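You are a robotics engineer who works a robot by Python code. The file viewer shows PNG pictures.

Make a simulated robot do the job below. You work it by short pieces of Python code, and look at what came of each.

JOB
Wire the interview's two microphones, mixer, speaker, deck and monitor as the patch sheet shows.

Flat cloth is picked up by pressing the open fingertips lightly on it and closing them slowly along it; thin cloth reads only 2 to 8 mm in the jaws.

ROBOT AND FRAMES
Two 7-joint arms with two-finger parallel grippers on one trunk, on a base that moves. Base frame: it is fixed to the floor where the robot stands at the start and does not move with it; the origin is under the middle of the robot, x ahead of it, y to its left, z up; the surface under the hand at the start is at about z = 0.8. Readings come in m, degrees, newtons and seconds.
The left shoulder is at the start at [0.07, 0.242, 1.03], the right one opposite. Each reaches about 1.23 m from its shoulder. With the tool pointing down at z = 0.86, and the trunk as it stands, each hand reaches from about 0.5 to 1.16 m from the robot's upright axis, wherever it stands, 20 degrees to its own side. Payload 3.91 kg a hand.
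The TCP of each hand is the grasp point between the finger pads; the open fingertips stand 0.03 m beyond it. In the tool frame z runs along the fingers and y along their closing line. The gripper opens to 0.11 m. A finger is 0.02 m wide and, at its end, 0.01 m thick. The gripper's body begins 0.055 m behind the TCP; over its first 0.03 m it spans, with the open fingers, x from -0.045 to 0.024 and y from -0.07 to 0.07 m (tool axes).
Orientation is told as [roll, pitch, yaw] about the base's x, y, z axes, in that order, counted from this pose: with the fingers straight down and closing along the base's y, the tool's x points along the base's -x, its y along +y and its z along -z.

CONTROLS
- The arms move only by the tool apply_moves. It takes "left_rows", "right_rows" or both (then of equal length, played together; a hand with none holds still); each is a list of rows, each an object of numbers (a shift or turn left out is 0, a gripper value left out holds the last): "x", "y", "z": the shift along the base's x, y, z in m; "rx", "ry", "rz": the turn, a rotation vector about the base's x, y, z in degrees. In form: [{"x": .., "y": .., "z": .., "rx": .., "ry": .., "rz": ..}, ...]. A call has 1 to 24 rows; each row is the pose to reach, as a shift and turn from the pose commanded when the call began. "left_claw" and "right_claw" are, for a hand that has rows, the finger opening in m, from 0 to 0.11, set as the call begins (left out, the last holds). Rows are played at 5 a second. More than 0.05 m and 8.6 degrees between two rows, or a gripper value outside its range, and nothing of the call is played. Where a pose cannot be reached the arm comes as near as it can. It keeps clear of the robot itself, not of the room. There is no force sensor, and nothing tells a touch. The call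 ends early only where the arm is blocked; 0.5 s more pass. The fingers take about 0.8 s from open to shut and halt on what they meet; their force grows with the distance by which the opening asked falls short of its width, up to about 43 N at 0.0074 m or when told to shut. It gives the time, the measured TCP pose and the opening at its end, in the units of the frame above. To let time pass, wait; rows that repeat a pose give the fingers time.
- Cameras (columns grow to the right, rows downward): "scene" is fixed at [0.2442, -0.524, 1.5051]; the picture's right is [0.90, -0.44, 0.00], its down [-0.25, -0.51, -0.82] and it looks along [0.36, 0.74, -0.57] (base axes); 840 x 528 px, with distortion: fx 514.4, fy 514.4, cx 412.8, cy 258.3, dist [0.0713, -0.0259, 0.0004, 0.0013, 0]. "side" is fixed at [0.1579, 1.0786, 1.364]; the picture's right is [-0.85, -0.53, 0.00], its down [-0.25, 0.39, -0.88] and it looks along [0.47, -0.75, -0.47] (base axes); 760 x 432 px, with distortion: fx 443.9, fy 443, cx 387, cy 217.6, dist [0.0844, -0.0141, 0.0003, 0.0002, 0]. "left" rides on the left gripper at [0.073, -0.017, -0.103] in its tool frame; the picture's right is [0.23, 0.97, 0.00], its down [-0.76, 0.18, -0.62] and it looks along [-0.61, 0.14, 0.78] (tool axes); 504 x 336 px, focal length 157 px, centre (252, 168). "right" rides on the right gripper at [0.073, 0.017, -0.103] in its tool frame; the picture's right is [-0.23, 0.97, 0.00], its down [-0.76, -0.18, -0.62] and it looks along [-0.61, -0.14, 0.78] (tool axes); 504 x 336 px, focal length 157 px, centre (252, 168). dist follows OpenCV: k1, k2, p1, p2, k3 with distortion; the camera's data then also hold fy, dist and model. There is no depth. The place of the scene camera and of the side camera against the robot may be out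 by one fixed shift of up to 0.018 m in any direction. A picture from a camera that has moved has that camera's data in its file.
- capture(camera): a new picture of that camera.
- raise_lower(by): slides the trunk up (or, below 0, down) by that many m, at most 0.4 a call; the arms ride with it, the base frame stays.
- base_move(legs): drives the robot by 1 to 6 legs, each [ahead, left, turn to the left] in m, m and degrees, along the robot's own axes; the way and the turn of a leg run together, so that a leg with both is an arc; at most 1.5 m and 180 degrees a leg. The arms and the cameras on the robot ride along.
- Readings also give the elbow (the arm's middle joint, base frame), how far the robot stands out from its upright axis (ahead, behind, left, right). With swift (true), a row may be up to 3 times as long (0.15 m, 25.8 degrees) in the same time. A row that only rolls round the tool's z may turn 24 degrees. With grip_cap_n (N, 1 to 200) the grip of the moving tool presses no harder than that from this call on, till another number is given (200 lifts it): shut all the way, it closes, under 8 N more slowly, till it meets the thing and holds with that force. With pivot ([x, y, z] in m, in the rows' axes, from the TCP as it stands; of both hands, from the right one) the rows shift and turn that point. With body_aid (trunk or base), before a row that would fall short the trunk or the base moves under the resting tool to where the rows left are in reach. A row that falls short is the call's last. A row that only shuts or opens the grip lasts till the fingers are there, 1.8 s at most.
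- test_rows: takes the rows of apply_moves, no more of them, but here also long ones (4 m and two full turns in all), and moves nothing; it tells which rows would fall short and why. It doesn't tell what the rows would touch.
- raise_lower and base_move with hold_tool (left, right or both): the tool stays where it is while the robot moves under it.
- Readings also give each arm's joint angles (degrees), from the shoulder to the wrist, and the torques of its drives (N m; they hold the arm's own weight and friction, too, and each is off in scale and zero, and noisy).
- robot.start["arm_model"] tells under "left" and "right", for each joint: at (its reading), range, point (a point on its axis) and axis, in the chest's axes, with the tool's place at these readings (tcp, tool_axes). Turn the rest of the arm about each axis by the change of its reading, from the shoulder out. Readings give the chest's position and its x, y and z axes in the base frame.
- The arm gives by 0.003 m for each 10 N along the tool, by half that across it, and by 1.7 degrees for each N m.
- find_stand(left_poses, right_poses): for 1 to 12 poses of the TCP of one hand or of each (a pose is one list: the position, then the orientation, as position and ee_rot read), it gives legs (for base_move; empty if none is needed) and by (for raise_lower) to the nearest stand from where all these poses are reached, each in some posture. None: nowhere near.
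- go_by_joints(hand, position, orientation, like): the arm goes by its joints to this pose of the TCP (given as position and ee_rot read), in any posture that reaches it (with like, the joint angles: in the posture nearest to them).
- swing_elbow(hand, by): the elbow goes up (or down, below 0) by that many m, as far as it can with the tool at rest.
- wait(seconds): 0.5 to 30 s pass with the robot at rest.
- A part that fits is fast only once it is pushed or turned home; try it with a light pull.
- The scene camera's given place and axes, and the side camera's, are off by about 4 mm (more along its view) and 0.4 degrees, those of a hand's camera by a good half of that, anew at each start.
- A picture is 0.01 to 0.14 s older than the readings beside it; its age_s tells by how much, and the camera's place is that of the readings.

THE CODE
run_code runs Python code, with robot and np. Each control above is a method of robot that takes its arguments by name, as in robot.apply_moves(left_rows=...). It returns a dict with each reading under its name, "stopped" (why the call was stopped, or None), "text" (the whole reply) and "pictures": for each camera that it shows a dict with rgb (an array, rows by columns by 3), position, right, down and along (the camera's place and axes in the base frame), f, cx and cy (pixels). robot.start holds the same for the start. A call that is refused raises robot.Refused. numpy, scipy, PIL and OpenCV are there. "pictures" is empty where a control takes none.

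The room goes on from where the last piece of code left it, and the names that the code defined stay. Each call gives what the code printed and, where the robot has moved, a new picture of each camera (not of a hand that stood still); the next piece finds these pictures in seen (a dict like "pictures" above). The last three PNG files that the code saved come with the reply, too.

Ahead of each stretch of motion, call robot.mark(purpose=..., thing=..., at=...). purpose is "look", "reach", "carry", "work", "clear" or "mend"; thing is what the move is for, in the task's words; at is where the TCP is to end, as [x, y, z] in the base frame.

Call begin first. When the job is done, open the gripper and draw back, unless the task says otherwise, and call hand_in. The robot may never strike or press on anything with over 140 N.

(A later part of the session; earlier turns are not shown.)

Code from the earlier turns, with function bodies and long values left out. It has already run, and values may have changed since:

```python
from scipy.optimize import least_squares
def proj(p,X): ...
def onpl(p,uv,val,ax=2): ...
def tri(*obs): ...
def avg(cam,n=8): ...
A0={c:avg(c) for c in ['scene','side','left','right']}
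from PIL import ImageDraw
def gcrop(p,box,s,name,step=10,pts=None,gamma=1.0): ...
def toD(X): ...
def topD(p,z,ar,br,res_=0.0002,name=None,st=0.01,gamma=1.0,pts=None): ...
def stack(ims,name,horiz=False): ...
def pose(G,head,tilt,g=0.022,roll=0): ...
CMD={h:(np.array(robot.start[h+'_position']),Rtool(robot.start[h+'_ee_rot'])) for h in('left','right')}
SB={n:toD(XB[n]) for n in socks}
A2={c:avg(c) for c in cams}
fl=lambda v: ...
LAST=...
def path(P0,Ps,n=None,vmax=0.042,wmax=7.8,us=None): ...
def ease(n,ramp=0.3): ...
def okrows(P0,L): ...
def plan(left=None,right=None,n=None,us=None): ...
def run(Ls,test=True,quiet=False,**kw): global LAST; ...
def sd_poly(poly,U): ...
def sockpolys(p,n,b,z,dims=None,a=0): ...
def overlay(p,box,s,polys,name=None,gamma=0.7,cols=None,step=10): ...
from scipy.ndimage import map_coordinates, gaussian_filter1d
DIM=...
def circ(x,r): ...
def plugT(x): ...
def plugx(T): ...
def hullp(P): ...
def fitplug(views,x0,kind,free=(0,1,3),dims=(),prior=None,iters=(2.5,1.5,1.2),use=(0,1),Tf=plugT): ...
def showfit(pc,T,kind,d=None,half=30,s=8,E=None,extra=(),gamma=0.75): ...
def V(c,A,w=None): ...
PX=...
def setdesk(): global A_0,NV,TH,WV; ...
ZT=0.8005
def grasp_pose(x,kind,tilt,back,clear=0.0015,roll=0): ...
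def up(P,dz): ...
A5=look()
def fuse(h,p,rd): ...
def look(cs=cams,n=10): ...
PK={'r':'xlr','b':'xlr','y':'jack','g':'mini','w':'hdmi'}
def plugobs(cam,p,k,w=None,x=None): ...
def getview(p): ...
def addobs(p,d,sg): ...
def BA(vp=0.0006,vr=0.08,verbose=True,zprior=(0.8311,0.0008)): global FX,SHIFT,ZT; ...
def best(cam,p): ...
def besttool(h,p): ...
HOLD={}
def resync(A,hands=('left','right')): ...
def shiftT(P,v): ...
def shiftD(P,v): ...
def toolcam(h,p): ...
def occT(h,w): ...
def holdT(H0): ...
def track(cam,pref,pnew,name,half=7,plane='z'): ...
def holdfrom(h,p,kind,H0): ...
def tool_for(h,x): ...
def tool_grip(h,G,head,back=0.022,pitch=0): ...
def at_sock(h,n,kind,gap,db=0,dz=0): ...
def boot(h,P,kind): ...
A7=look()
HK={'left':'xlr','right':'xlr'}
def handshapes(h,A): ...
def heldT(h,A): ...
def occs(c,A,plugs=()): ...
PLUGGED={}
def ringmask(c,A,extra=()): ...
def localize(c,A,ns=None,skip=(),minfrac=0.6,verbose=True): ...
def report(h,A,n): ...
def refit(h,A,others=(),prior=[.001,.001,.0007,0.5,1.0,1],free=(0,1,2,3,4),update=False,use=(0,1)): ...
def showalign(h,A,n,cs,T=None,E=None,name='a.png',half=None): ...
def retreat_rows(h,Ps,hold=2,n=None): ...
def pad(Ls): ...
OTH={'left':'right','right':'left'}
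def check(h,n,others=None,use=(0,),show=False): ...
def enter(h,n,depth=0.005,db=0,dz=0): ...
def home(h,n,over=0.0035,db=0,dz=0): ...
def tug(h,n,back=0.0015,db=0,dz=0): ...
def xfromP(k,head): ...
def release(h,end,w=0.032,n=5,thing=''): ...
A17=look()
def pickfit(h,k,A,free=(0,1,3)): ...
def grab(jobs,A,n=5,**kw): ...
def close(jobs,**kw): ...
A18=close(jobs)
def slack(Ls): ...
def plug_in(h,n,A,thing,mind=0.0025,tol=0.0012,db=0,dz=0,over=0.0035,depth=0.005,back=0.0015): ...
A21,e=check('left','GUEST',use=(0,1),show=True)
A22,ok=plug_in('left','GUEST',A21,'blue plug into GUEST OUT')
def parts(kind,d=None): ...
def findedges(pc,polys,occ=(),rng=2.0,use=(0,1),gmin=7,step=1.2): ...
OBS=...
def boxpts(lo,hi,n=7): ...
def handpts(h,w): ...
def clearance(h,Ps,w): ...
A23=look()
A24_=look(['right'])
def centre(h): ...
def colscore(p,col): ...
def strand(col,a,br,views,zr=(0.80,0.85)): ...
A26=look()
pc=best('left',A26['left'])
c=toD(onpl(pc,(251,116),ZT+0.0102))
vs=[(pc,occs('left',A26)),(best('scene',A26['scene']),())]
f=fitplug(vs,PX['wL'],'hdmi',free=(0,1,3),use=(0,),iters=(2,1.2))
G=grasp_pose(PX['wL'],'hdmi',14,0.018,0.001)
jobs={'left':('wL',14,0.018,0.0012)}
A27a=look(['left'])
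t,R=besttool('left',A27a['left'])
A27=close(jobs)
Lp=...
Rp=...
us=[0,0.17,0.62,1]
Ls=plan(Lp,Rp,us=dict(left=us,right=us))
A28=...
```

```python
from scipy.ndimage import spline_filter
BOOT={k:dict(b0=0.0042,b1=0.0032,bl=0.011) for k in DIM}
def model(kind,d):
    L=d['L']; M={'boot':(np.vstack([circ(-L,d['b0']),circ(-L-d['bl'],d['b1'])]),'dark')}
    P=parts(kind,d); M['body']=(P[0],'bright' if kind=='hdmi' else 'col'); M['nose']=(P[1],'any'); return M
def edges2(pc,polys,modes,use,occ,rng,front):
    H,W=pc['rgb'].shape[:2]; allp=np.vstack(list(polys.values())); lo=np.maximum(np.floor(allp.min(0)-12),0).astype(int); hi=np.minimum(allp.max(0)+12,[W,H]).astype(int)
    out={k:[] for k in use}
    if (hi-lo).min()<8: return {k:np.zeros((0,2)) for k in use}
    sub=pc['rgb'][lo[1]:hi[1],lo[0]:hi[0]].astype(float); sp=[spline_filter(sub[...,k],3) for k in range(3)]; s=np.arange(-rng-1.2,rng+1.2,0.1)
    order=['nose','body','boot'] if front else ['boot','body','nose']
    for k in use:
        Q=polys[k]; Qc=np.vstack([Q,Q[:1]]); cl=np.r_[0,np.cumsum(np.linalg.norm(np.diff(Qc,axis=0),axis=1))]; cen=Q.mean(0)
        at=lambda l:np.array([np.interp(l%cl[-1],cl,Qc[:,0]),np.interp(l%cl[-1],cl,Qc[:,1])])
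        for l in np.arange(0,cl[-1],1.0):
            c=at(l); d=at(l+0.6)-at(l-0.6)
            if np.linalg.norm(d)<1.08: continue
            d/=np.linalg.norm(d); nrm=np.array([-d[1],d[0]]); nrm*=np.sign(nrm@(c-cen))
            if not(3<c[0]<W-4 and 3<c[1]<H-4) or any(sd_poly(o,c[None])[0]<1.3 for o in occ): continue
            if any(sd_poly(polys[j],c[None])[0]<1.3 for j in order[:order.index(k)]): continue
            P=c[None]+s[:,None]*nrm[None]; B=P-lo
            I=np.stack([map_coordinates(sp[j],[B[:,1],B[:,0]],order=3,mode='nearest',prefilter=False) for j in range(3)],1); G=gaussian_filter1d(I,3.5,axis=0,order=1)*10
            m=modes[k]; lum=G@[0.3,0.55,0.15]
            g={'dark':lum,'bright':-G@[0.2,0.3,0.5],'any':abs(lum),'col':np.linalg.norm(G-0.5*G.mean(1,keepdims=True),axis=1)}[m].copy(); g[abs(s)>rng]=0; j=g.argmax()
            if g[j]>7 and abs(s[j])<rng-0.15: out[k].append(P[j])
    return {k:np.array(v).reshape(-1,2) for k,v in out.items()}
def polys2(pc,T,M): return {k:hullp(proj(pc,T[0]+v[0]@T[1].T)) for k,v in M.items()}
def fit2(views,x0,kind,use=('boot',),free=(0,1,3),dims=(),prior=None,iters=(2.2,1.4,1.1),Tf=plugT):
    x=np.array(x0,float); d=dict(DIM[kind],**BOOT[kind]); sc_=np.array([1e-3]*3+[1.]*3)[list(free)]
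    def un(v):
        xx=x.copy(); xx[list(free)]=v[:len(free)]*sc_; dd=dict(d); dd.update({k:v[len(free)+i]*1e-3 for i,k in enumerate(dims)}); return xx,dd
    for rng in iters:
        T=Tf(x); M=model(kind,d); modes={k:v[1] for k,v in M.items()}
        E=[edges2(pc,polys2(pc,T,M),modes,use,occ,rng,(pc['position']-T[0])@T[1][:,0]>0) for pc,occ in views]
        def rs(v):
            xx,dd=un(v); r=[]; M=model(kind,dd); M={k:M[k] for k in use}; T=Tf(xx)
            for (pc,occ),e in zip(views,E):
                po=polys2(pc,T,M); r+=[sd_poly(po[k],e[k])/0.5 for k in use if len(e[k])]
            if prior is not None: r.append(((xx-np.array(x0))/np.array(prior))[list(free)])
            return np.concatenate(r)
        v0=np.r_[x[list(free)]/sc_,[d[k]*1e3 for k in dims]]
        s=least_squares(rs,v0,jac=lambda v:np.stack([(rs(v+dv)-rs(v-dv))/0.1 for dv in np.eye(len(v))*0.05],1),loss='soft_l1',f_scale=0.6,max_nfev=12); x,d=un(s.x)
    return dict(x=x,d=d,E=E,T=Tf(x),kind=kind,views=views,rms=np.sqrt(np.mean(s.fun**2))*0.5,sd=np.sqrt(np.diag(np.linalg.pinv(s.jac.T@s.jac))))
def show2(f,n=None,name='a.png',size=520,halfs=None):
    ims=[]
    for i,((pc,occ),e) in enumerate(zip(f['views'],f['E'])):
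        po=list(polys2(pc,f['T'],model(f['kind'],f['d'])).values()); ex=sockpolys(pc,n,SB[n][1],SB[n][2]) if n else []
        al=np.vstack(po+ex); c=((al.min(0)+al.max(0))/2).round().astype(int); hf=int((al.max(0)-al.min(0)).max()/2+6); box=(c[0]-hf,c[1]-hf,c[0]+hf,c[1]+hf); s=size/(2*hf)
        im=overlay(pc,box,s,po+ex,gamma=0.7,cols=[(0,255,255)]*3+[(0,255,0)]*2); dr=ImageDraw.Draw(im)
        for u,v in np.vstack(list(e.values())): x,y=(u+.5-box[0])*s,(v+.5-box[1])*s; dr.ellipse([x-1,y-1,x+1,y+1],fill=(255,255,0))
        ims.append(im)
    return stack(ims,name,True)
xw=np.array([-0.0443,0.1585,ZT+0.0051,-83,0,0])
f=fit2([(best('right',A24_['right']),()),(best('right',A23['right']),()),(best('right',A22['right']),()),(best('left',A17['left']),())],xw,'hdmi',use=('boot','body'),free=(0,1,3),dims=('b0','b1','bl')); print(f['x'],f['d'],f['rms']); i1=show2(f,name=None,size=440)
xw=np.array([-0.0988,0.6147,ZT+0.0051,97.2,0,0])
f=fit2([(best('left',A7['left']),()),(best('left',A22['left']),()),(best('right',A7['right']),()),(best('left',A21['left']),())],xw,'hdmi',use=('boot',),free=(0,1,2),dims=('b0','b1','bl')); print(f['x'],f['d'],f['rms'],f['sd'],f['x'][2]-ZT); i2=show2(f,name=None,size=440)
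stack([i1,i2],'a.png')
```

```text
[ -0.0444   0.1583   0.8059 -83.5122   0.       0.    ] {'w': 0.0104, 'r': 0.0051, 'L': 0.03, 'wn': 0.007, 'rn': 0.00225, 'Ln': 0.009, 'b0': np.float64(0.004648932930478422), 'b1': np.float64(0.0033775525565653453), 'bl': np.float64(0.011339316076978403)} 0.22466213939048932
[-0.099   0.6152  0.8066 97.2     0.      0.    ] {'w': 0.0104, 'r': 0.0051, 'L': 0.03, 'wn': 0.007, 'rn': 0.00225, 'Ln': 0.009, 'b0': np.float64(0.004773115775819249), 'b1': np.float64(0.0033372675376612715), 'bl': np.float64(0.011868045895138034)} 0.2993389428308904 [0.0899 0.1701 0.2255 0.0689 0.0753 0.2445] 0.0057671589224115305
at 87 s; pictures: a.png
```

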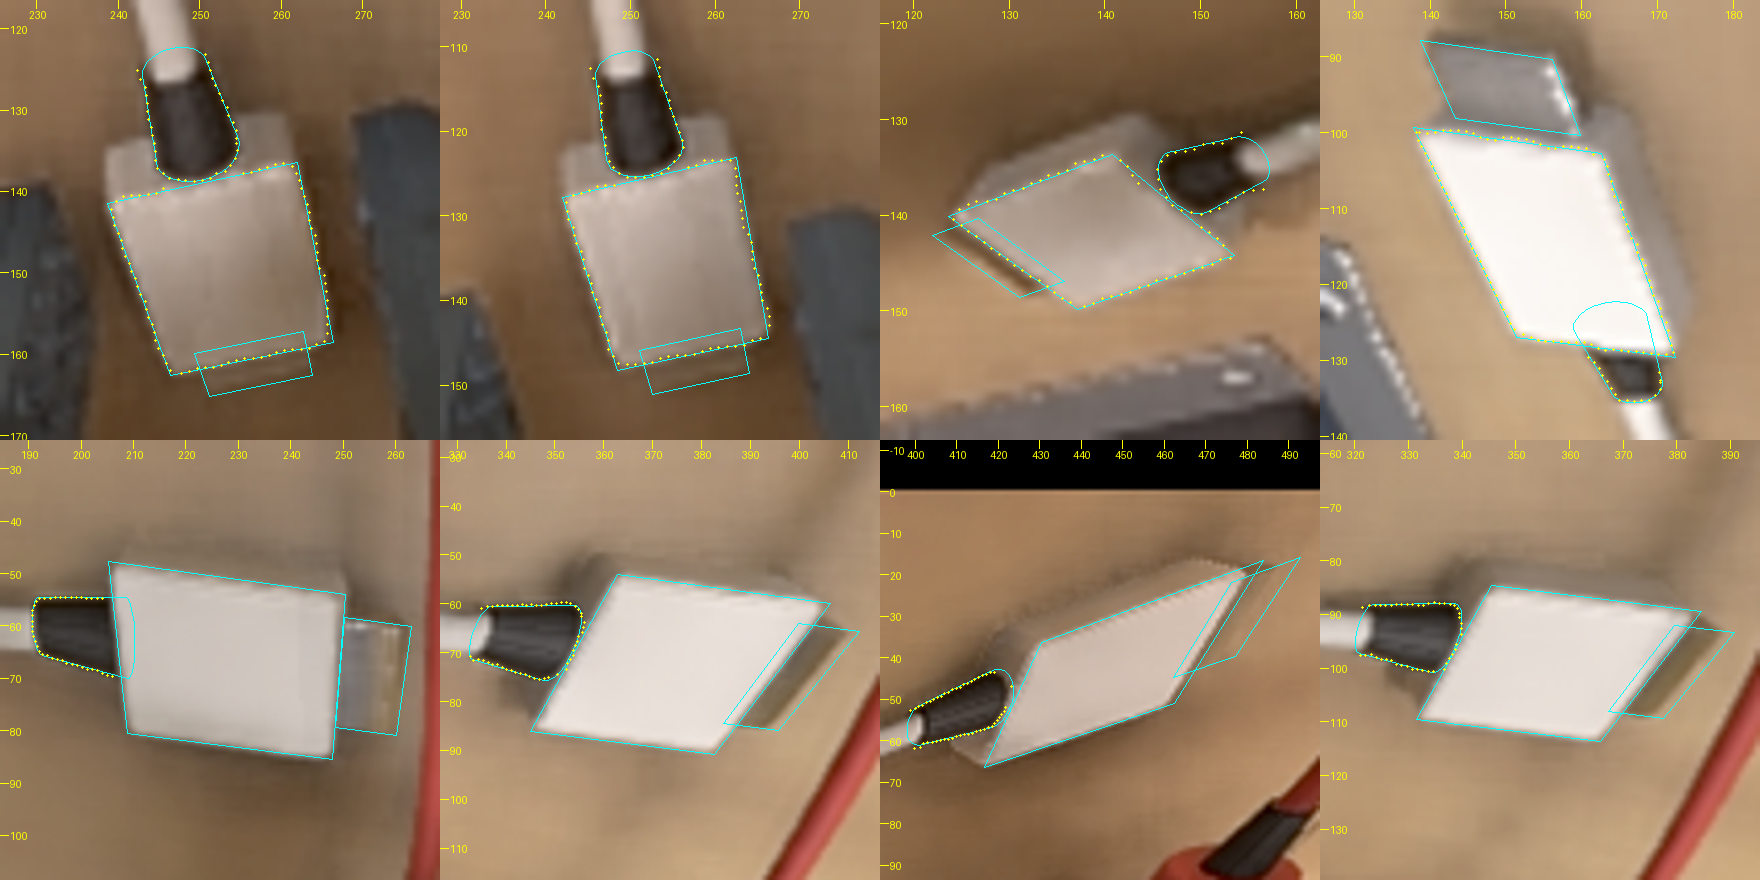

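```python
BOOT['hdmi'].update(b0=0.0047,b1=0.00335,bl=0.0115)
def refit2(h,A,others=(),use=('boot',),prior=[.002,.0005,.002,0.3,0.7,1],free=(0,1,2,3,4),update=False,frac=1.0,quiet=False):
    t,R=besttool(h,A[h]); Tf0=holdT(HOLD[h])
    def Tf(x): H=Tf0(x); return t+R@H[0],R@H[1]
    f=fit2([(best(c,A[c]),occs(c,A)) for c in (h,)+tuple(others)],np.zeros(6),HK[h],use=use,free=free,Tf=Tf,prior=prior); T=f['T']
    f['tip']=toD(T[0]+T[1][:,0]*DIM[HK[h]]['Ln'])
    if not quiet: print(h,others,use,'dx',(f['x'][:3]*1e3).round(2),f['x'][3:5].round(2),'rms',round(f['rms'],2),'sd',f['sd'].round(2),'tip',(f['tip']*1e3).round(2))
    if update: HOLD[h]=Tf0(f['x']*frac)
    return f
print(SB['MON']*1e3); report('right',A28,'MON')
refit2('right',A28,('left',),free=(0,1,2)); f=refit2('right',A28,('left',),use=('boot','body')); show2(f,'MON',size=700)
A28['scene']=avg('scene',8); 
```

```text
[  -0.0075 -186.0352  831.9826]
right tip - socket (a,b,z) mm [-3.65 -0.97 -1.26] head,pitch,roll [-0.28 -0.57  0.2 ]
right ('left',) ('boot',) dx [-0.72  0.36  1.  ] [0. 0.] rms 0.24 sd [0.14 0.11 0.13] tip [  -4.36 -186.65  831.74]
right ('left',) ('boot', 'body') dx [-0.73  0.31  1.14] [-0.19  0.46] rms 0.24 sd [0.14 0.13 0.14 0.38 0.37] tip [  -4.38 -186.8   832.1 ]
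at 87 s; pictures: a.png
```

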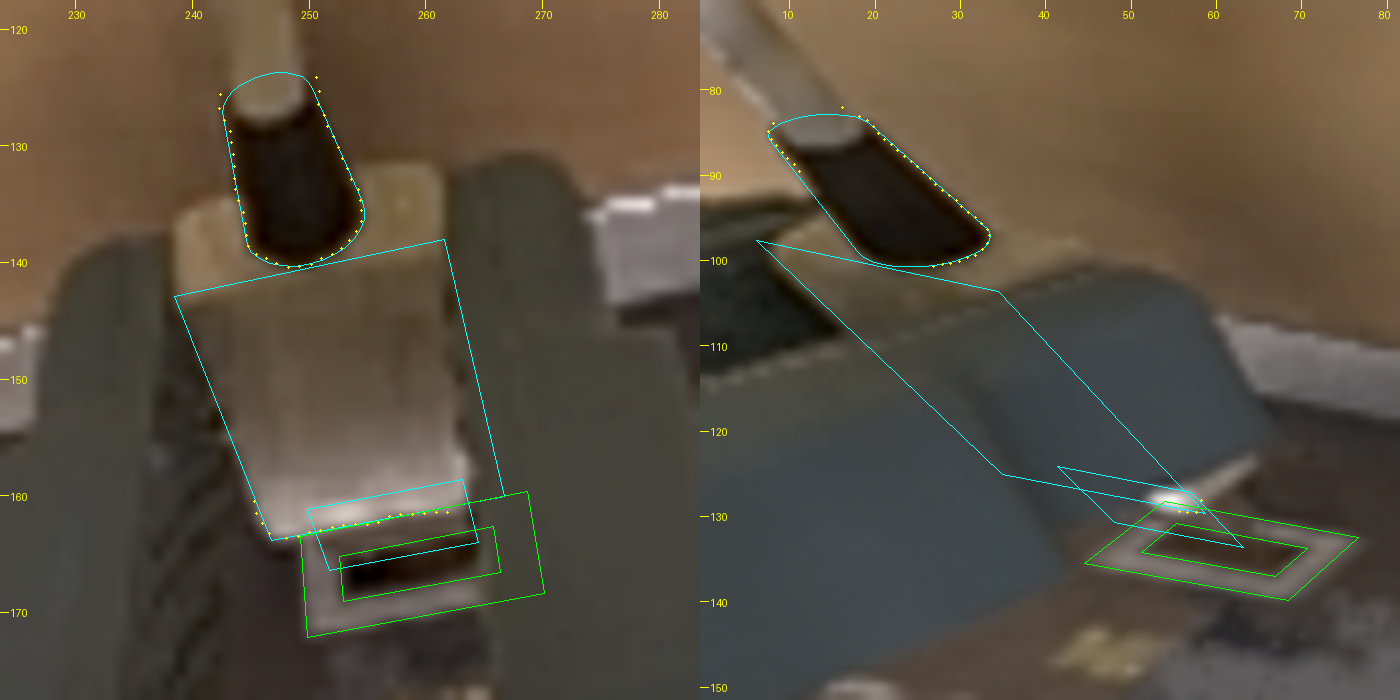

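```python
DIM['hdmi']['Ln']=0.008
HOLD['right']=holdT(HOLD['right'])([-0.00072,0.0003,0.00108,-0.1,0.3,0])
USE={'hdmi':('boot',),'xlr':('boot','body'),'jack':('boot','body'),'mini':('boot','body')}
def check(h,n,show=True,use=None,others=None):
    A=look(['left','right'],8); localize('left',A,verbose=False); localize('right',A,verbose=False)
    report(h,A,n); f=refit2(h,A,(OTH[h],) if others is None else others,use=use or USE[HK[h]],prior=[.002,.0005,.002,0.3,0.5,1])
    print('   torques',LAST[h+'_joint torques'],'w',LAST[h+'_gripper_width'])
    if show: show2(f,n)
    return A,f['tip']-SB[n]
A29,ok=plug_in('right','MON',A28,'white plug into MONITOR IN',depth=0.0045,mind=0.002)
```

```text
right tip - socket (a,b,z) mm [ 3.    0.89 -0.39] head,pitch,roll [ 0.25 -0.34 -0.11]
right ('left',) ('boot',) dx [-0.78  0.1   0.62] [-0.06  0.14] rms 0.23 sd [0.15 0.13 0.21 0.31 0.55] tip [   2.22 -185.07  832.28]
   torques [39.78, -3.82, 31.69, 2.32, -0.91, -2.02, 0.13] w 0.0197
right tip - socket (a,b,z) mm [ 8.25  0.4  -0.17] head,pitch,roll [ 0.24 -0.53 -0.12]
right ('left',) ('boot',) dx [-0.24  0.04  0.2 ] [-0.03  0.05] rms 0.2 sd [0.14 0.13 0.19 0.3  0.48] tip [   8.01 -185.61  832.03]
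   torques [41.82, -6.22, 34.42, -2.7, -2.14, -2.2, -0.05] w 0.0197
right tip - socket (a,b,z) mm [ 8.56  0.55 -0.36] head,pitch,roll [ 0.21  0.04 -0.09]
right ('left',) ('boot',) dx [-0.7   0.08  0.67] [-0.02 -0.01] rms 0.2 sd [0.15 0.13 0.19 0.29 0.48] tip [   7.85 -185.42  832.29]
   torques [38.7, -7.86, 32.64, 7.83, 1.09, -1.44, -0.27] w 0.0197
fast
at 91 s; pictures: scene, right, side, a.png
```

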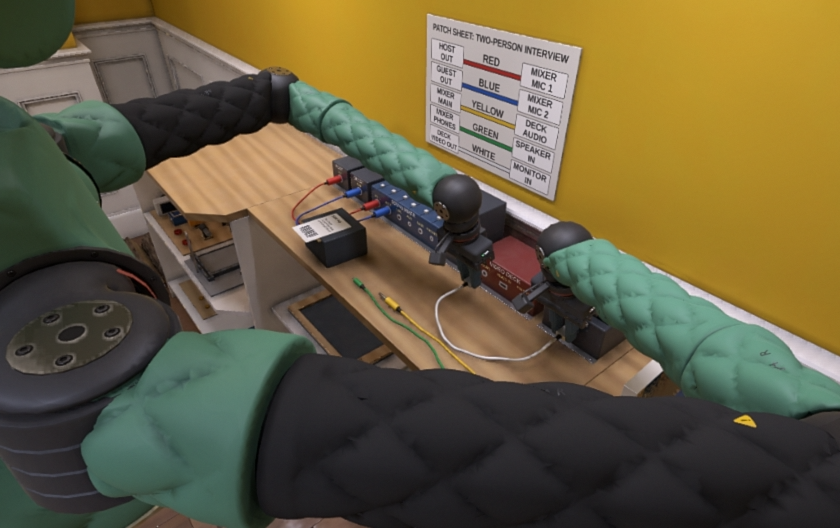

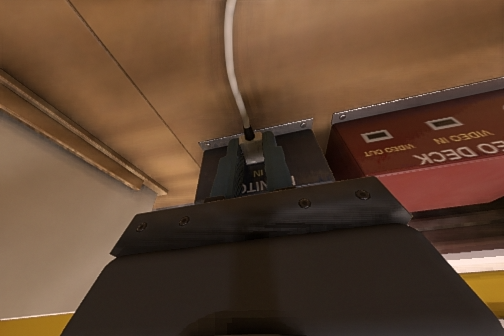

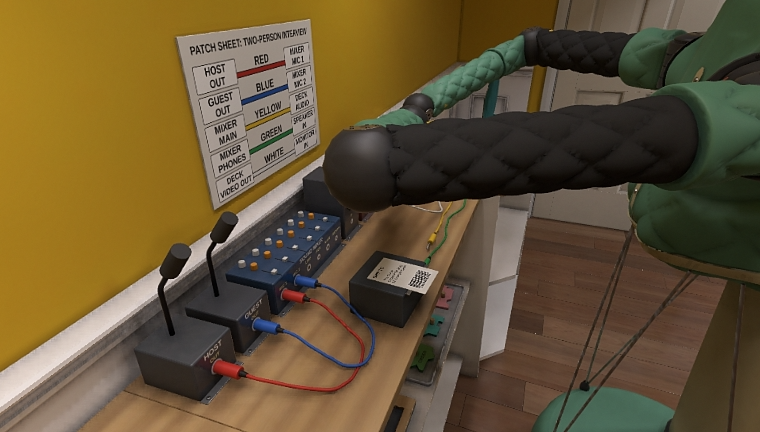

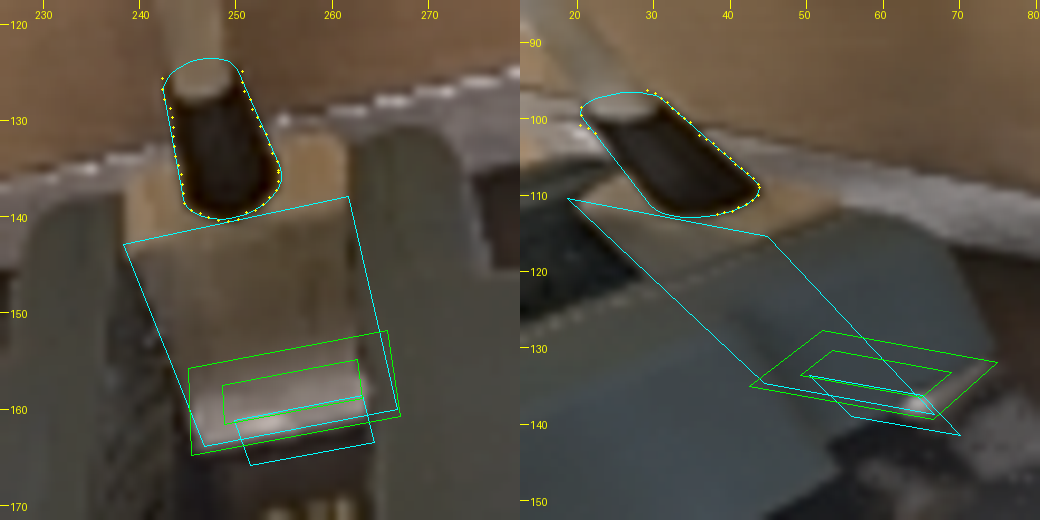

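```python
PLUGGED['MON']='hdmi'; HK['right']=None
resync(A29,['left'])
P0_=shiftD(CMD['right'],[0.0015,0,0])
Ls={'right':retreat_rows('right',[shiftT(P0_,[0,0,-0.025]),pose((-0.075,-0.258,0.868),0,15)],n=8),'left':retreat_rows('left',[tool_grip('left',(-0.045,-0.05,0.84),0,0.018),at_sock('left','VOUT','hdmi',0.004)],hold=3,n=9)}
Ls=pad(Ls); print(np.round([np.linalg.norm(a[0]-b[0]) for a,b in zip(Ls['left'],Ls['right'])],2),clearance('right',Ls['right'],0.032),clearance('left',Ls['left'],0.02))
robot.mark(purpose='carry',thing='white plug to DECK VIDEO OUT (right hand lets go at MONITOR IN)',at=fl(Ls['left'][-1][0]))
r=run(Ls,right_claw=0.032)
A30,e=check('left','VOUT'); localize('left',A30); localize('right',A30); print(SB['VOUT']*1e3)
f=refit2('left',A30,('right',),use=('boot','body')); show2(f,'VOUT',size=650)
```

```text
[0.21 0.21 0.21 0.21 0.2  0.19 0.19 0.2  0.21 0.2  0.2  0.19] {'finger-monitor': 10.1, 'motor-screen': 13.1} {'finger-deck': 19.1}
t 94.1 stopped None
 left tcpD [-0.0368 -0.0719  0.8595] err(mm) [-0.7 -0.9  0.4] roterr [-0.1 -0.1 -0.3] w 0.0196 q [  85   18  -98  101 -111   80  -94] elb [-0.19  0.42  1.13]
 right tcpD [-0.0821 -0.2558  0.89  ] err(mm) [-1.4  2.2  0.7] roterr [-0.  -0.3  0.2] w 0.0318 q [  93   61 -105  121 -110   71 -116] elb [-0.42 -0.66  1.18]
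 chest [0.0193, 0.0406, 1.1771]
no rings right
left tip - socket (a,b,z) mm [-4.76 -0.82  1.03] head,pitch,roll [-0.43  0.13 -0.14]
left ('right',) ('boot',) dx [-0.54 -0.33  0.34] [0.03 0.08] rms 0.24 sd [0.2  0.15 0.23 0.3  0.51] tip [ -5.3  -72.06 833.39]
   torques [48.19, -0.95, 18.86, 1.5, -0.07, 0.39, 0.02] w 0.0196
left d [-0.08  0.97 -0.4 ] [-0.03  0.01 -0.12] {'MAIN': [-0.0, 0.0], 'PHONES': [-0.1, -0.0], 'SPK': [0.1, 0.0], 'AUDIO': [0.0, -0.0]}
no rings right
[  0.004 -70.93  831.985]
left ('right',) ('boot', 'body') dx [-0.54 -0.32  0.54] [0.06 0.79] rms 0.24 sd [0.21 0.14 0.19 0.29 0.46] tip [ -5.31 -72.03 833.94]
at 94 s; pictures: scene, right, left, side, a.png
```

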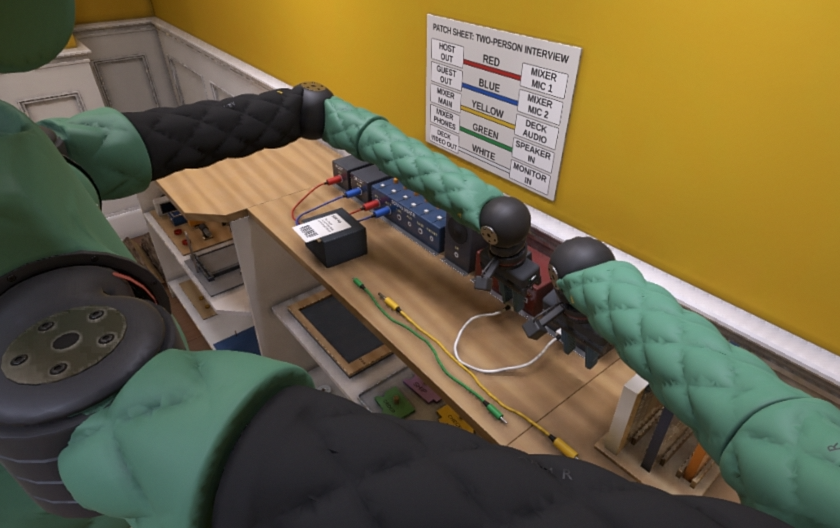

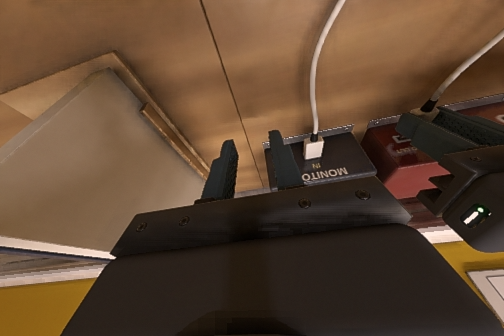

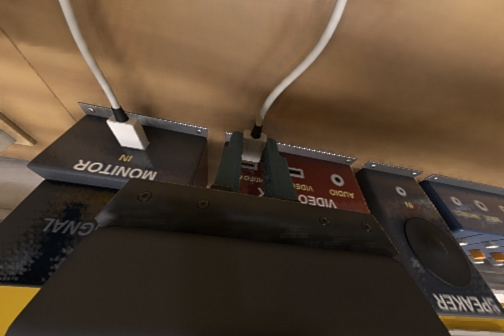

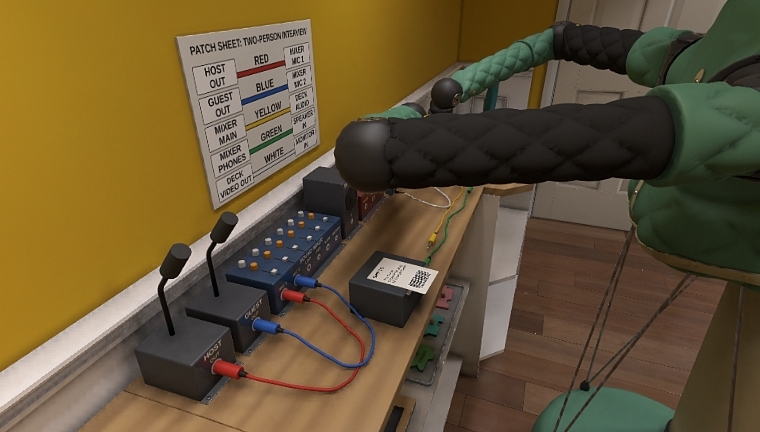

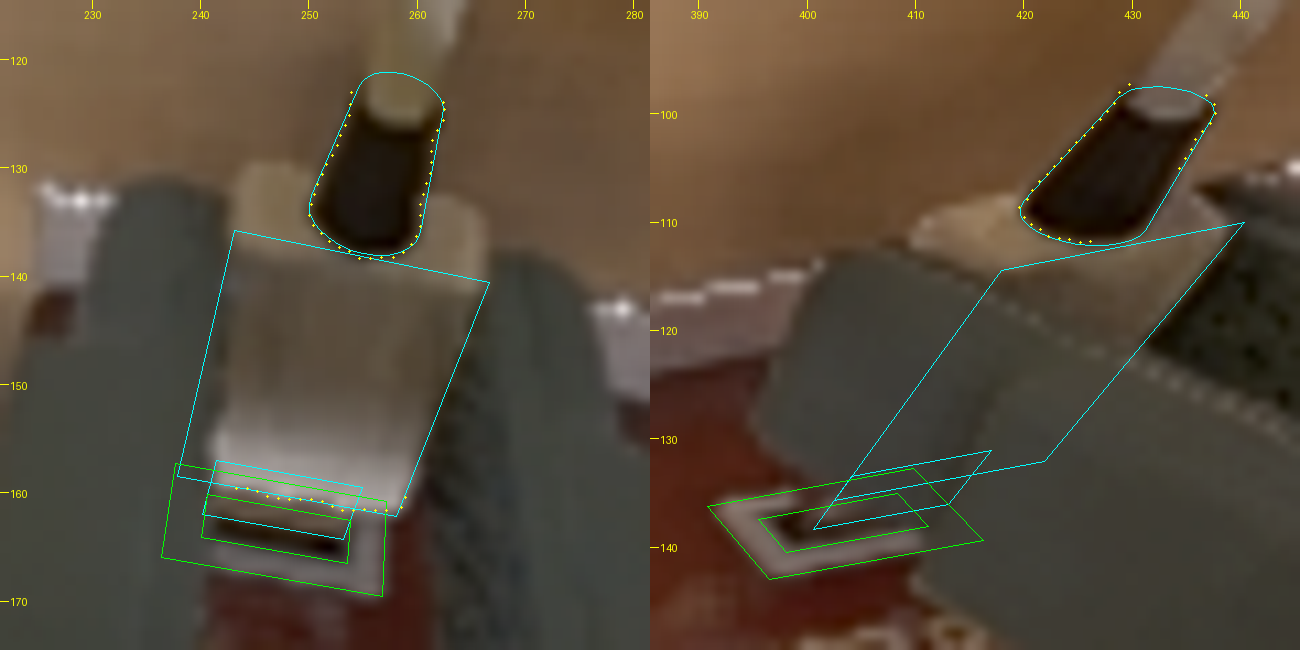

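```python
localize('right',A30,minfrac=0.35); f=refit2('left',A30,('right',),use=('boot',)); f=refit2('left',A30,('right',),use=('boot','body'),prior=[.002,.0005,.002,0.3,0.4,1],update=True,frac=0.8)
A31,ok=plug_in('left','VOUT',A30,'white plug into DECK VIDEO OUT',depth=0.0045,mind=0.0018)
```

```text
right d [ 0.25 -0.12  0.08] [-0.   -0.01 -0.02] {'VOUT': [-0.0, 0.0]}
left ('right',) ('boot',) dx [-0.17 -0.29  0.17] [0.02 0.12] rms 0.19 sd [0.18 0.14 0.26 0.3  0.7 ] tip [ -4.93 -72.02 833.24]
left ('right',) ('boot', 'body') dx [-0.18 -0.27  0.29] [0.09 0.43] rms 0.2 sd [0.18 0.14 0.18 0.32 0.41] tip [ -4.94 -71.97 833.51]
no rings right
left tip - socket (a,b,z) mm [ 2.    0.26 -0.03] head,pitch,roll [ 0.08 -0.19  0.27]
left ('right',) ('boot',) dx [-0.72 -0.16  0.71] [0.01 0.03] rms 0.22 sd [0.2  0.14 0.23 0.29 0.49] tip [  1.29 -70.84 832.68]
   torques [48.93, 1.12, 20.19, -2.15, -1.27, 0.29, -0.05] w 0.0196
NOT ENTERED
at 95 s; pictures: scene, left, side, a.png
```

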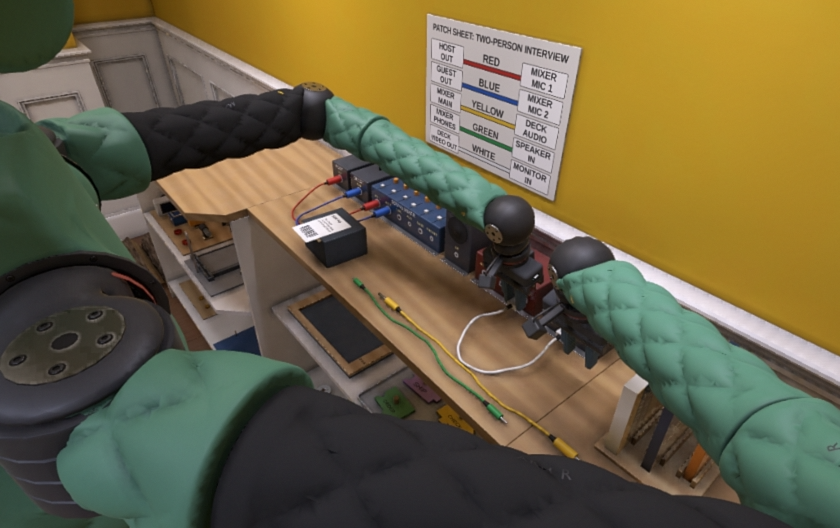

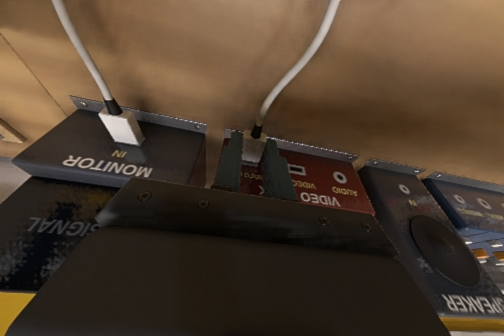

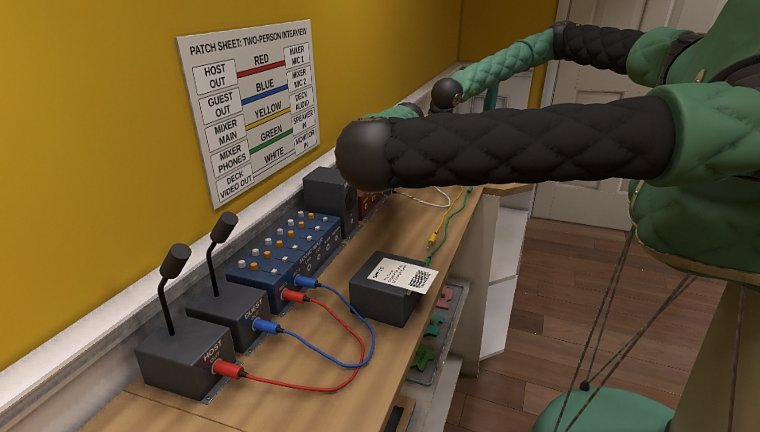

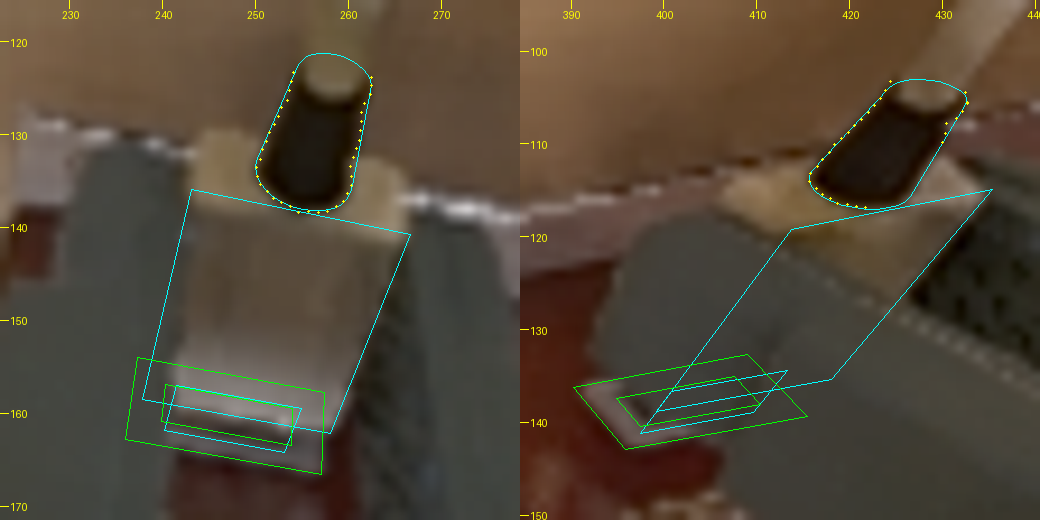

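```python
home('left','VOUT',0.004); A32,e=check('left','VOUT')
if e[0]>0.0065:
    tug('left','VOUT',0.001); A33,e=check('left','VOUT')
```

```text
no rings right
left tip - socket (a,b,z) mm [ 7.69 -0.21  0.17] head,pitch,roll [-0.09 -0.56  0.15]
left ('right',) ('boot',) dx [-0.67 -0.19  0.69] [0.   0.03] rms 0.23 sd [0.22 0.15 0.25 0.29 0.49] tip [  7.04 -71.33 832.86]
   torques [51.13, 3.67, 21.0, -6.15, -2.93, -0.24, 0.23] w 0.0196
no rings right
left tip - socket (a,b,z) mm [ 7.85 -0.08  0.06] head,pitch,roll [0.01 0.19 0.  ]
left ('right',) ('boot',) dx [-0.56 -0.11  0.56] [0.   0.02] rms 0.23 sd [0.22 0.14 0.24 0.29 0.49] tip [  7.29 -71.12 832.62]
   torques [44.21, -1.16, 17.98, 3.01, 1.07, 0.68, 0.12] w 0.0196
at 97 s; pictures: scene, left, side, a.png
```

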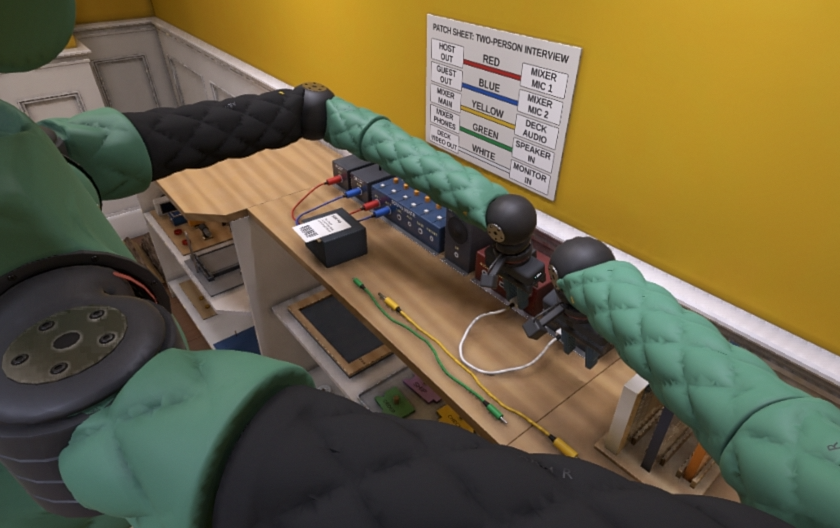

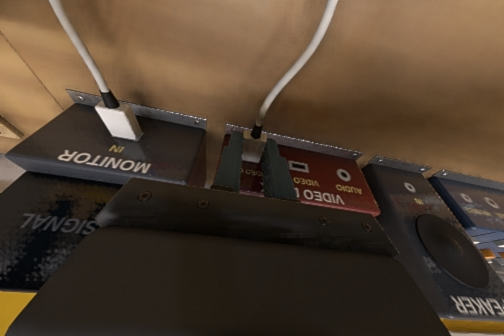

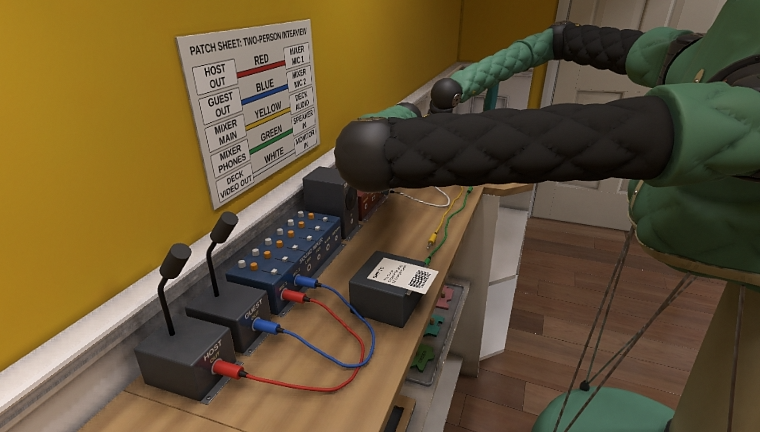

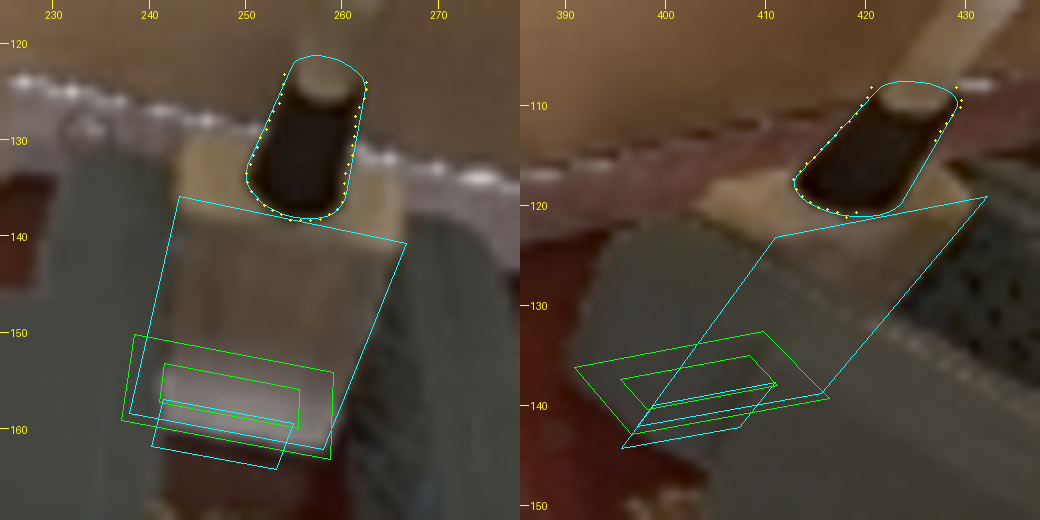

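```python
sc0,sd0=best('scene',A0['scene']),best('side',A0['side']); scn=best('scene',A2['scene'])
print('book top',toD(tri((scn,(624.5,384.5)),(sd0,(457,125.5)))[0]),'bottom',toD(onpl(scn,(606,446),0.81)),'base corner',toD(onpl(scn,(594.5,445),0.806)), 'far top',toD(tri((scn,(700,319)),(sd0,(393,121)))[0]))
PX.update(yL=[-0.2005,0.123,ZT+0.0065,89,0,0],yR=[-0.196,-0.349,ZT+0.0065,-89,0,0],gL=[-0.2145,0.225,ZT+0.0055,88,0,0],gR=[-0.2295,-0.231,ZT+0.0055,-91,0,0])
B_=lambda c,A:(best(c,A[c]),occs(c,A) if 'w' in A.get('left',{}) and c!='scene' else ())
VW={'yL':[B_('left',A18),B_('left',A17),B_('right',A23),(sc0,())],'gL':[B_('right',A23),B_('left',A26),(best('left',A5['left']),()),(sc0,())],'gR':[B_('right',A18),B_('right',A17),B_('right',A26),(sc0,())],'yR':[(best('right',A0['right']),()),(sc0,())]}
rows_=[]
for k in('yL','gL','gR'):
    kind=PK[k[0]]; f=fit2(VW[k],PX[k],kind,use=('boot','body'),free=(0,1,2,3),iters=(4,3,2))
    f=fit2(VW[k],f['x'],kind,use=('boot','body','nose'),free=(0,1,2,3),dims=('r','L','b0','b1','bl','rn','Ln'),iters=(2.5,1.5,1.2))
    print(k,f['x'],f['x'][2]-ZT,{a:round(float(b)*1e3,2) for a,b in f['d'].items()},round(f['rms'],2)); PX[k]=f['x']; rows_.append(show2(f,name=None,size=420))
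stack(rows_,'a.png')
```

```text
book top [-0.15   -0.368   0.9511] bottom [-0.1459 -0.3678  0.81  ] base corner [-0.1551 -0.3551  0.806 ] far top [ 0.0634 -0.3608  0.9472]
yL [-0.2015  0.1217  0.8084 92.0312  0.      0.    ] 0.007552587927877941 {'r': 6.04, 'L': 36.41, 'rn': -0.53, 'Ln': 28.0, 'b0': 4.64, 'b1': 3.23, 'bl': 11.54} 0.46
gL [-0.2152  0.2231  0.806  87.7852  0.      0.    ] 0.00520026371948723 {'r': 5.71, 'L': 28.14, 'rn': 0.18, 'Ln': 37.98, 'b0': 4.85, 'b1': 3.26, 'bl': 11.81} 0.3
gR [ -0.2299  -0.233    0.8055 -92.3904   0.       0.    ] 0.0046956435754224035 {'r': 4.87, 'L': 28.7, 'rn': 1.01, 'Ln': 14.83, 'b0': 5.51, 'b1': 4.09, 'bl': 10.55} 0.5
at 97 s; pictures: a.png
```

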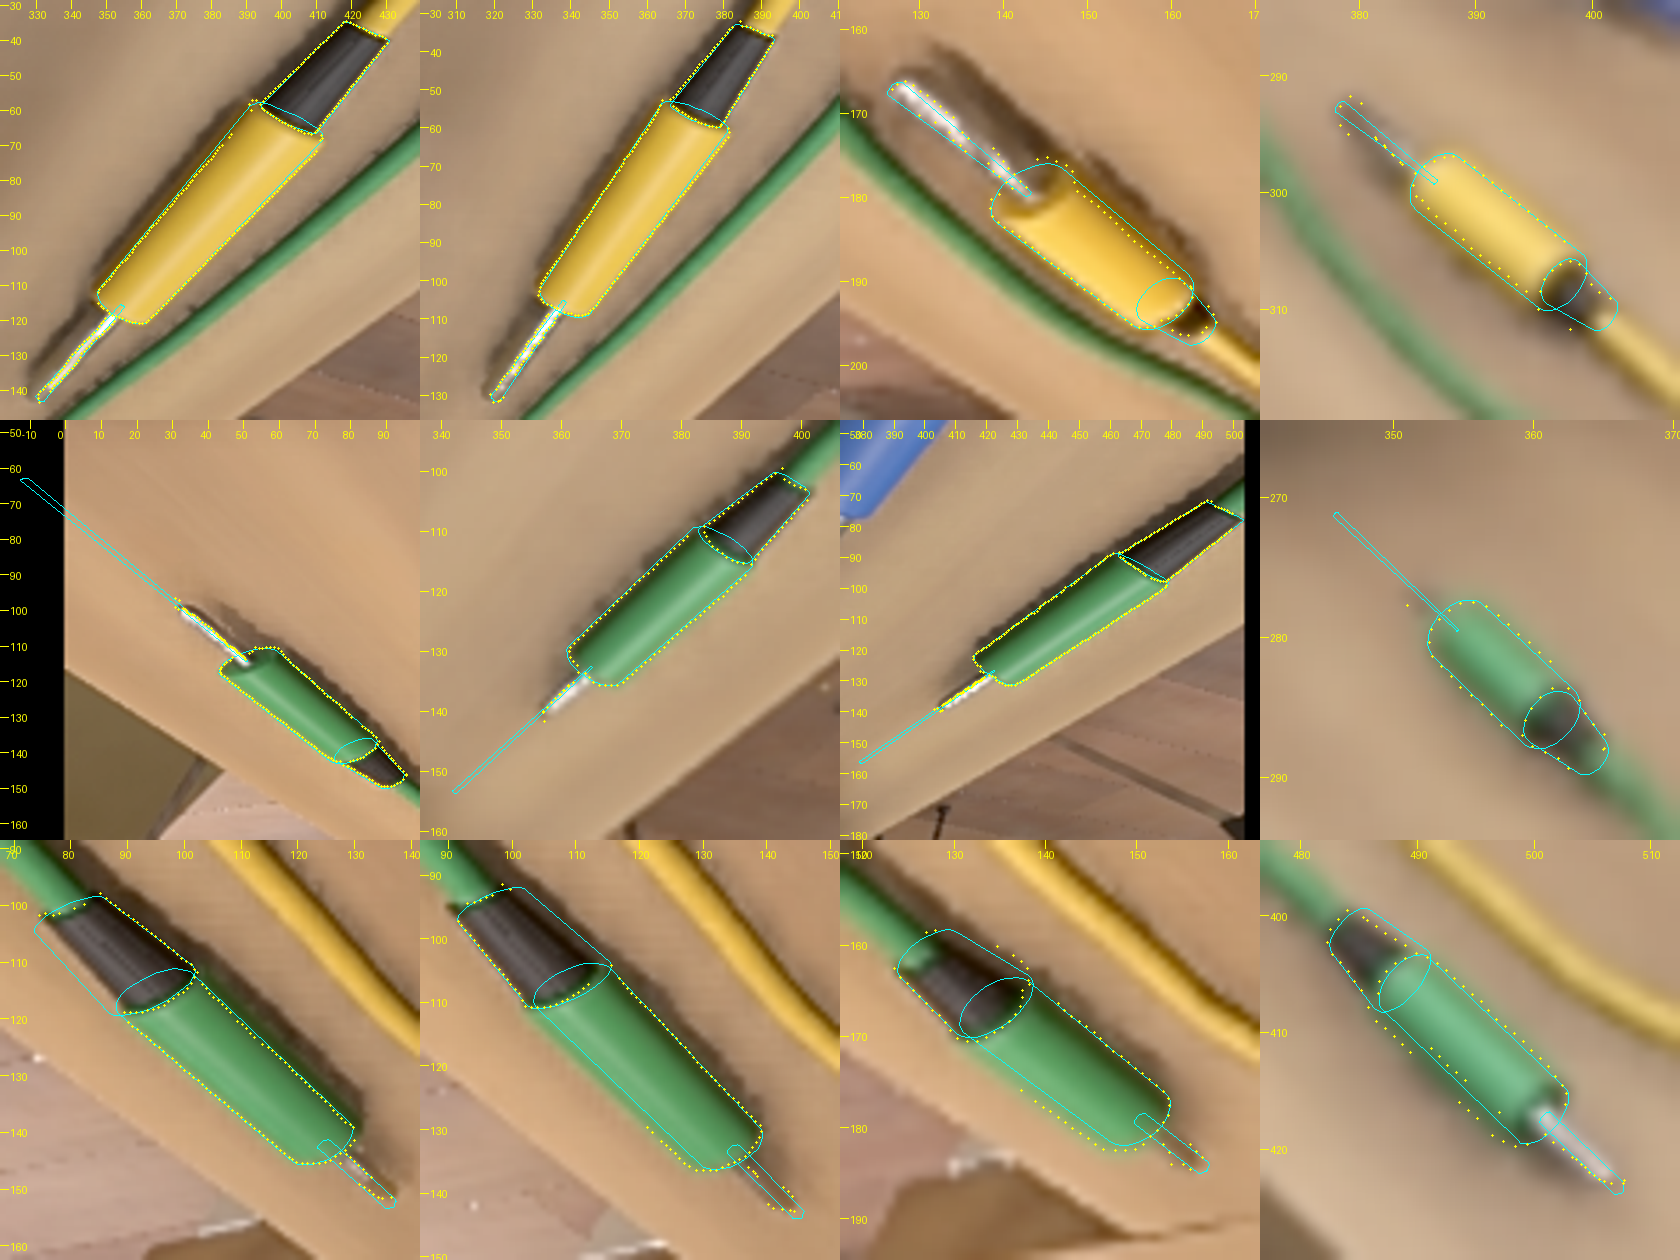

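```python
for k in BOOT: BOOT[k].update(b0=0.0047,b1=0.0033,bl=0.0116)
DIM['jack'].update(r=0.0065,L=0.0375,rn=0.0032,Ln=0.028); DIM['mini'].update(r=0.0055,L=0.028,rn=0.00175,Ln=0.014)
OBS['books']=([-0.152,-0.55,0.8],[0.12,-0.365,0.955]); OBS['bookbase']=([-0.158,-0.55,0.8],[0.12,-0.352,0.812])
for k in('yL','yR'):
    x=np.array(PX[k],float); x[2]=ZT+0.0065
    f=fit2(VW[k],x,'jack',use=('boot','body'),free=(0,1,3),iters=(3,2,1.3)); PX[k]=f['x']; print(k,f['x'],f['rms'])
A33['scene']=avg('scene',6)
stack([topD(best('left',A17['left']),ZT+0.003,(-0.25,-0.17),(0.05,0.17),0.0002,st=0.01),topD(best('scene',A33['scene']),ZT+0.003,(-0.27,0),(-0.38,0.27),0.0005,st=0.05)],'a.png',True)
GL=grasp_pose(PX['yL'],'jack',15,0.021,0.001); GR=grasp_pose(PX['yR'],'jack',15,0.021,0.001)
print(clearance('right',[GR,up(GR,0.03)],0.024))
```

```text
yL [-0.2023  0.1229  0.8073 92.1893  0.      0.    ] 0.4618148466764955
yR [ -0.1949  -0.3515   0.8073 -89.0148   0.       0.    ] 0.44591974734259343
{'finger-bookbase': 18.9, 'motor-books': 17.4}
at 97 s; pictures: a.png
```

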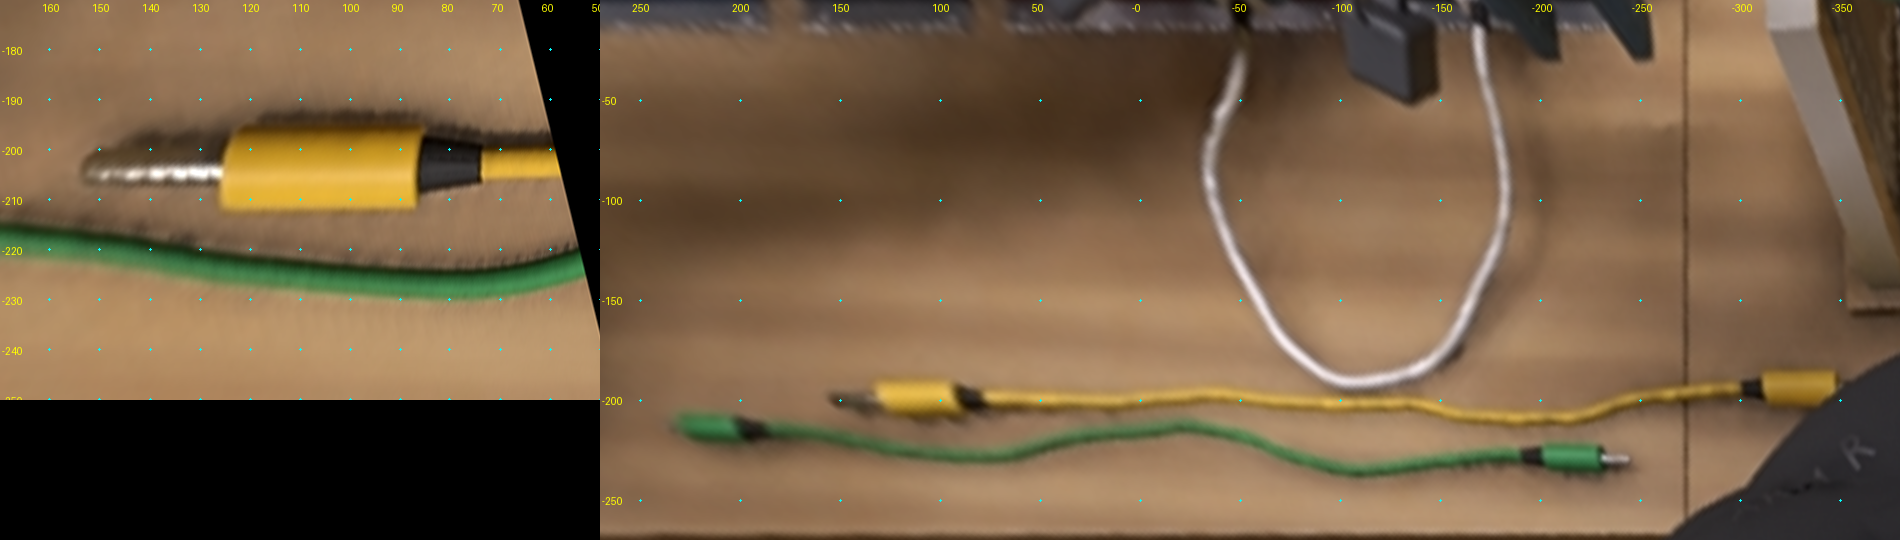

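```python
PLUGGED['VOUT']='hdmi'; HK['left']=None
resync(A33,['right'])
P0_=shiftD(CMD['left'],[0.001,0,0])
Ls={'left':retreat_rows('left',[shiftT(P0_,[0,0,-0.03]),pose((-0.16,0.06,0.875),65,15),up(GL,0.02)]),'right':plan(right=[pose((-0.17,-0.30,0.865),-65,15),up(GR,0.02)],n=20)['right']}
Ls=pad(Ls); print(len(Ls['left']),np.round([np.linalg.norm(a[0]-b[0]) for a,b in zip(Ls['left'],Ls['right'])],2),clearance('right',Ls['right'],0.032),clearance('left',Ls['left'],0.032))
robot.mark(purpose='reach',thing='yellow cable, both plugs (left hand lets go at VIDEO OUT)',at=fl(GL[0]))
if len(Ls['left'])<=24:
    r=run(Ls,left_claw=0.031,right_claw=0.024)
    A34=look(); localize('left',A34); localize('right',A34)
```

```text
25 [0.2  0.2  0.2  0.2  0.2  0.21 0.21 0.22 0.23 0.25 0.26 0.28 0.3  0.32 0.34 0.36 0.38 0.39 0.4  0.41 0.41 0.42 0.42 0.42 0.42] {'motor-books': 17.4} {'finger-deck': 7.9}
at 97 s; pictures: none, as the robot has not moved
```

```python
fL,_=path(CMD['left'],[shiftT(P0_,[0,0,-0.03]),pose((-0.16,0.06,0.875),65,15),up(GL,0.02)],us=[0,0.1,0.7,1])
Ls={'left':[CMD['left']]*2+[fL(s) for s in ease(20,0.22)],'right':plan(right=[pose((-0.17,-0.30,0.865),-65,15),up(GR,0.02)],n=20)['right']}
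Ls=pad(Ls); print(len(Ls['left']),okrows(CMD['left'],Ls['left']),clearance('left',Ls['left'],0.032))
print(np.array([toD(P[0]) for P in Ls['left']]).round(3).tolist())
if okrows(CMD['left'],Ls['left']):
    r=run(Ls,left_claw=0.031,right_claw=0.024)
    A34=look(); localize('left',A34); localize('right',A34)
```

```text
22 False {'finger-deck': 7.9}
[[-0.025, -0.071, 0.859], [-0.025, -0.071, 0.859], [-0.025, -0.071, 0.86], [-0.026, -0.071, 0.866], [-0.028, -0.071, 0.88], [-0.033, -0.071, 0.889], [-0.041, -0.066, 0.89], [-0.053, -0.056, 0.892], [-0.068, -0.043, 0.893], [-0.084, -0.027, 0.894], [-0.101, -0.009, 0.895], [-0.118, 0.009, 0.896], [-0.135, 0.026, 0.896], [-0.149, 0.041, 0.896], [-0.161, 0.054, 0.896], [-0.171, 0.064, 0.894], [-0.18, 0.073, 0.886], [-0.189, 0.081, 0.876], [-0.195, 0.088, 0.865], [-0.199, 0.093, 0.857], [-0.201, 0.095, 0.854], [-0.201, 0.095, 0.853]]
at 97 s; pictures: none, as the robot has not moved
```

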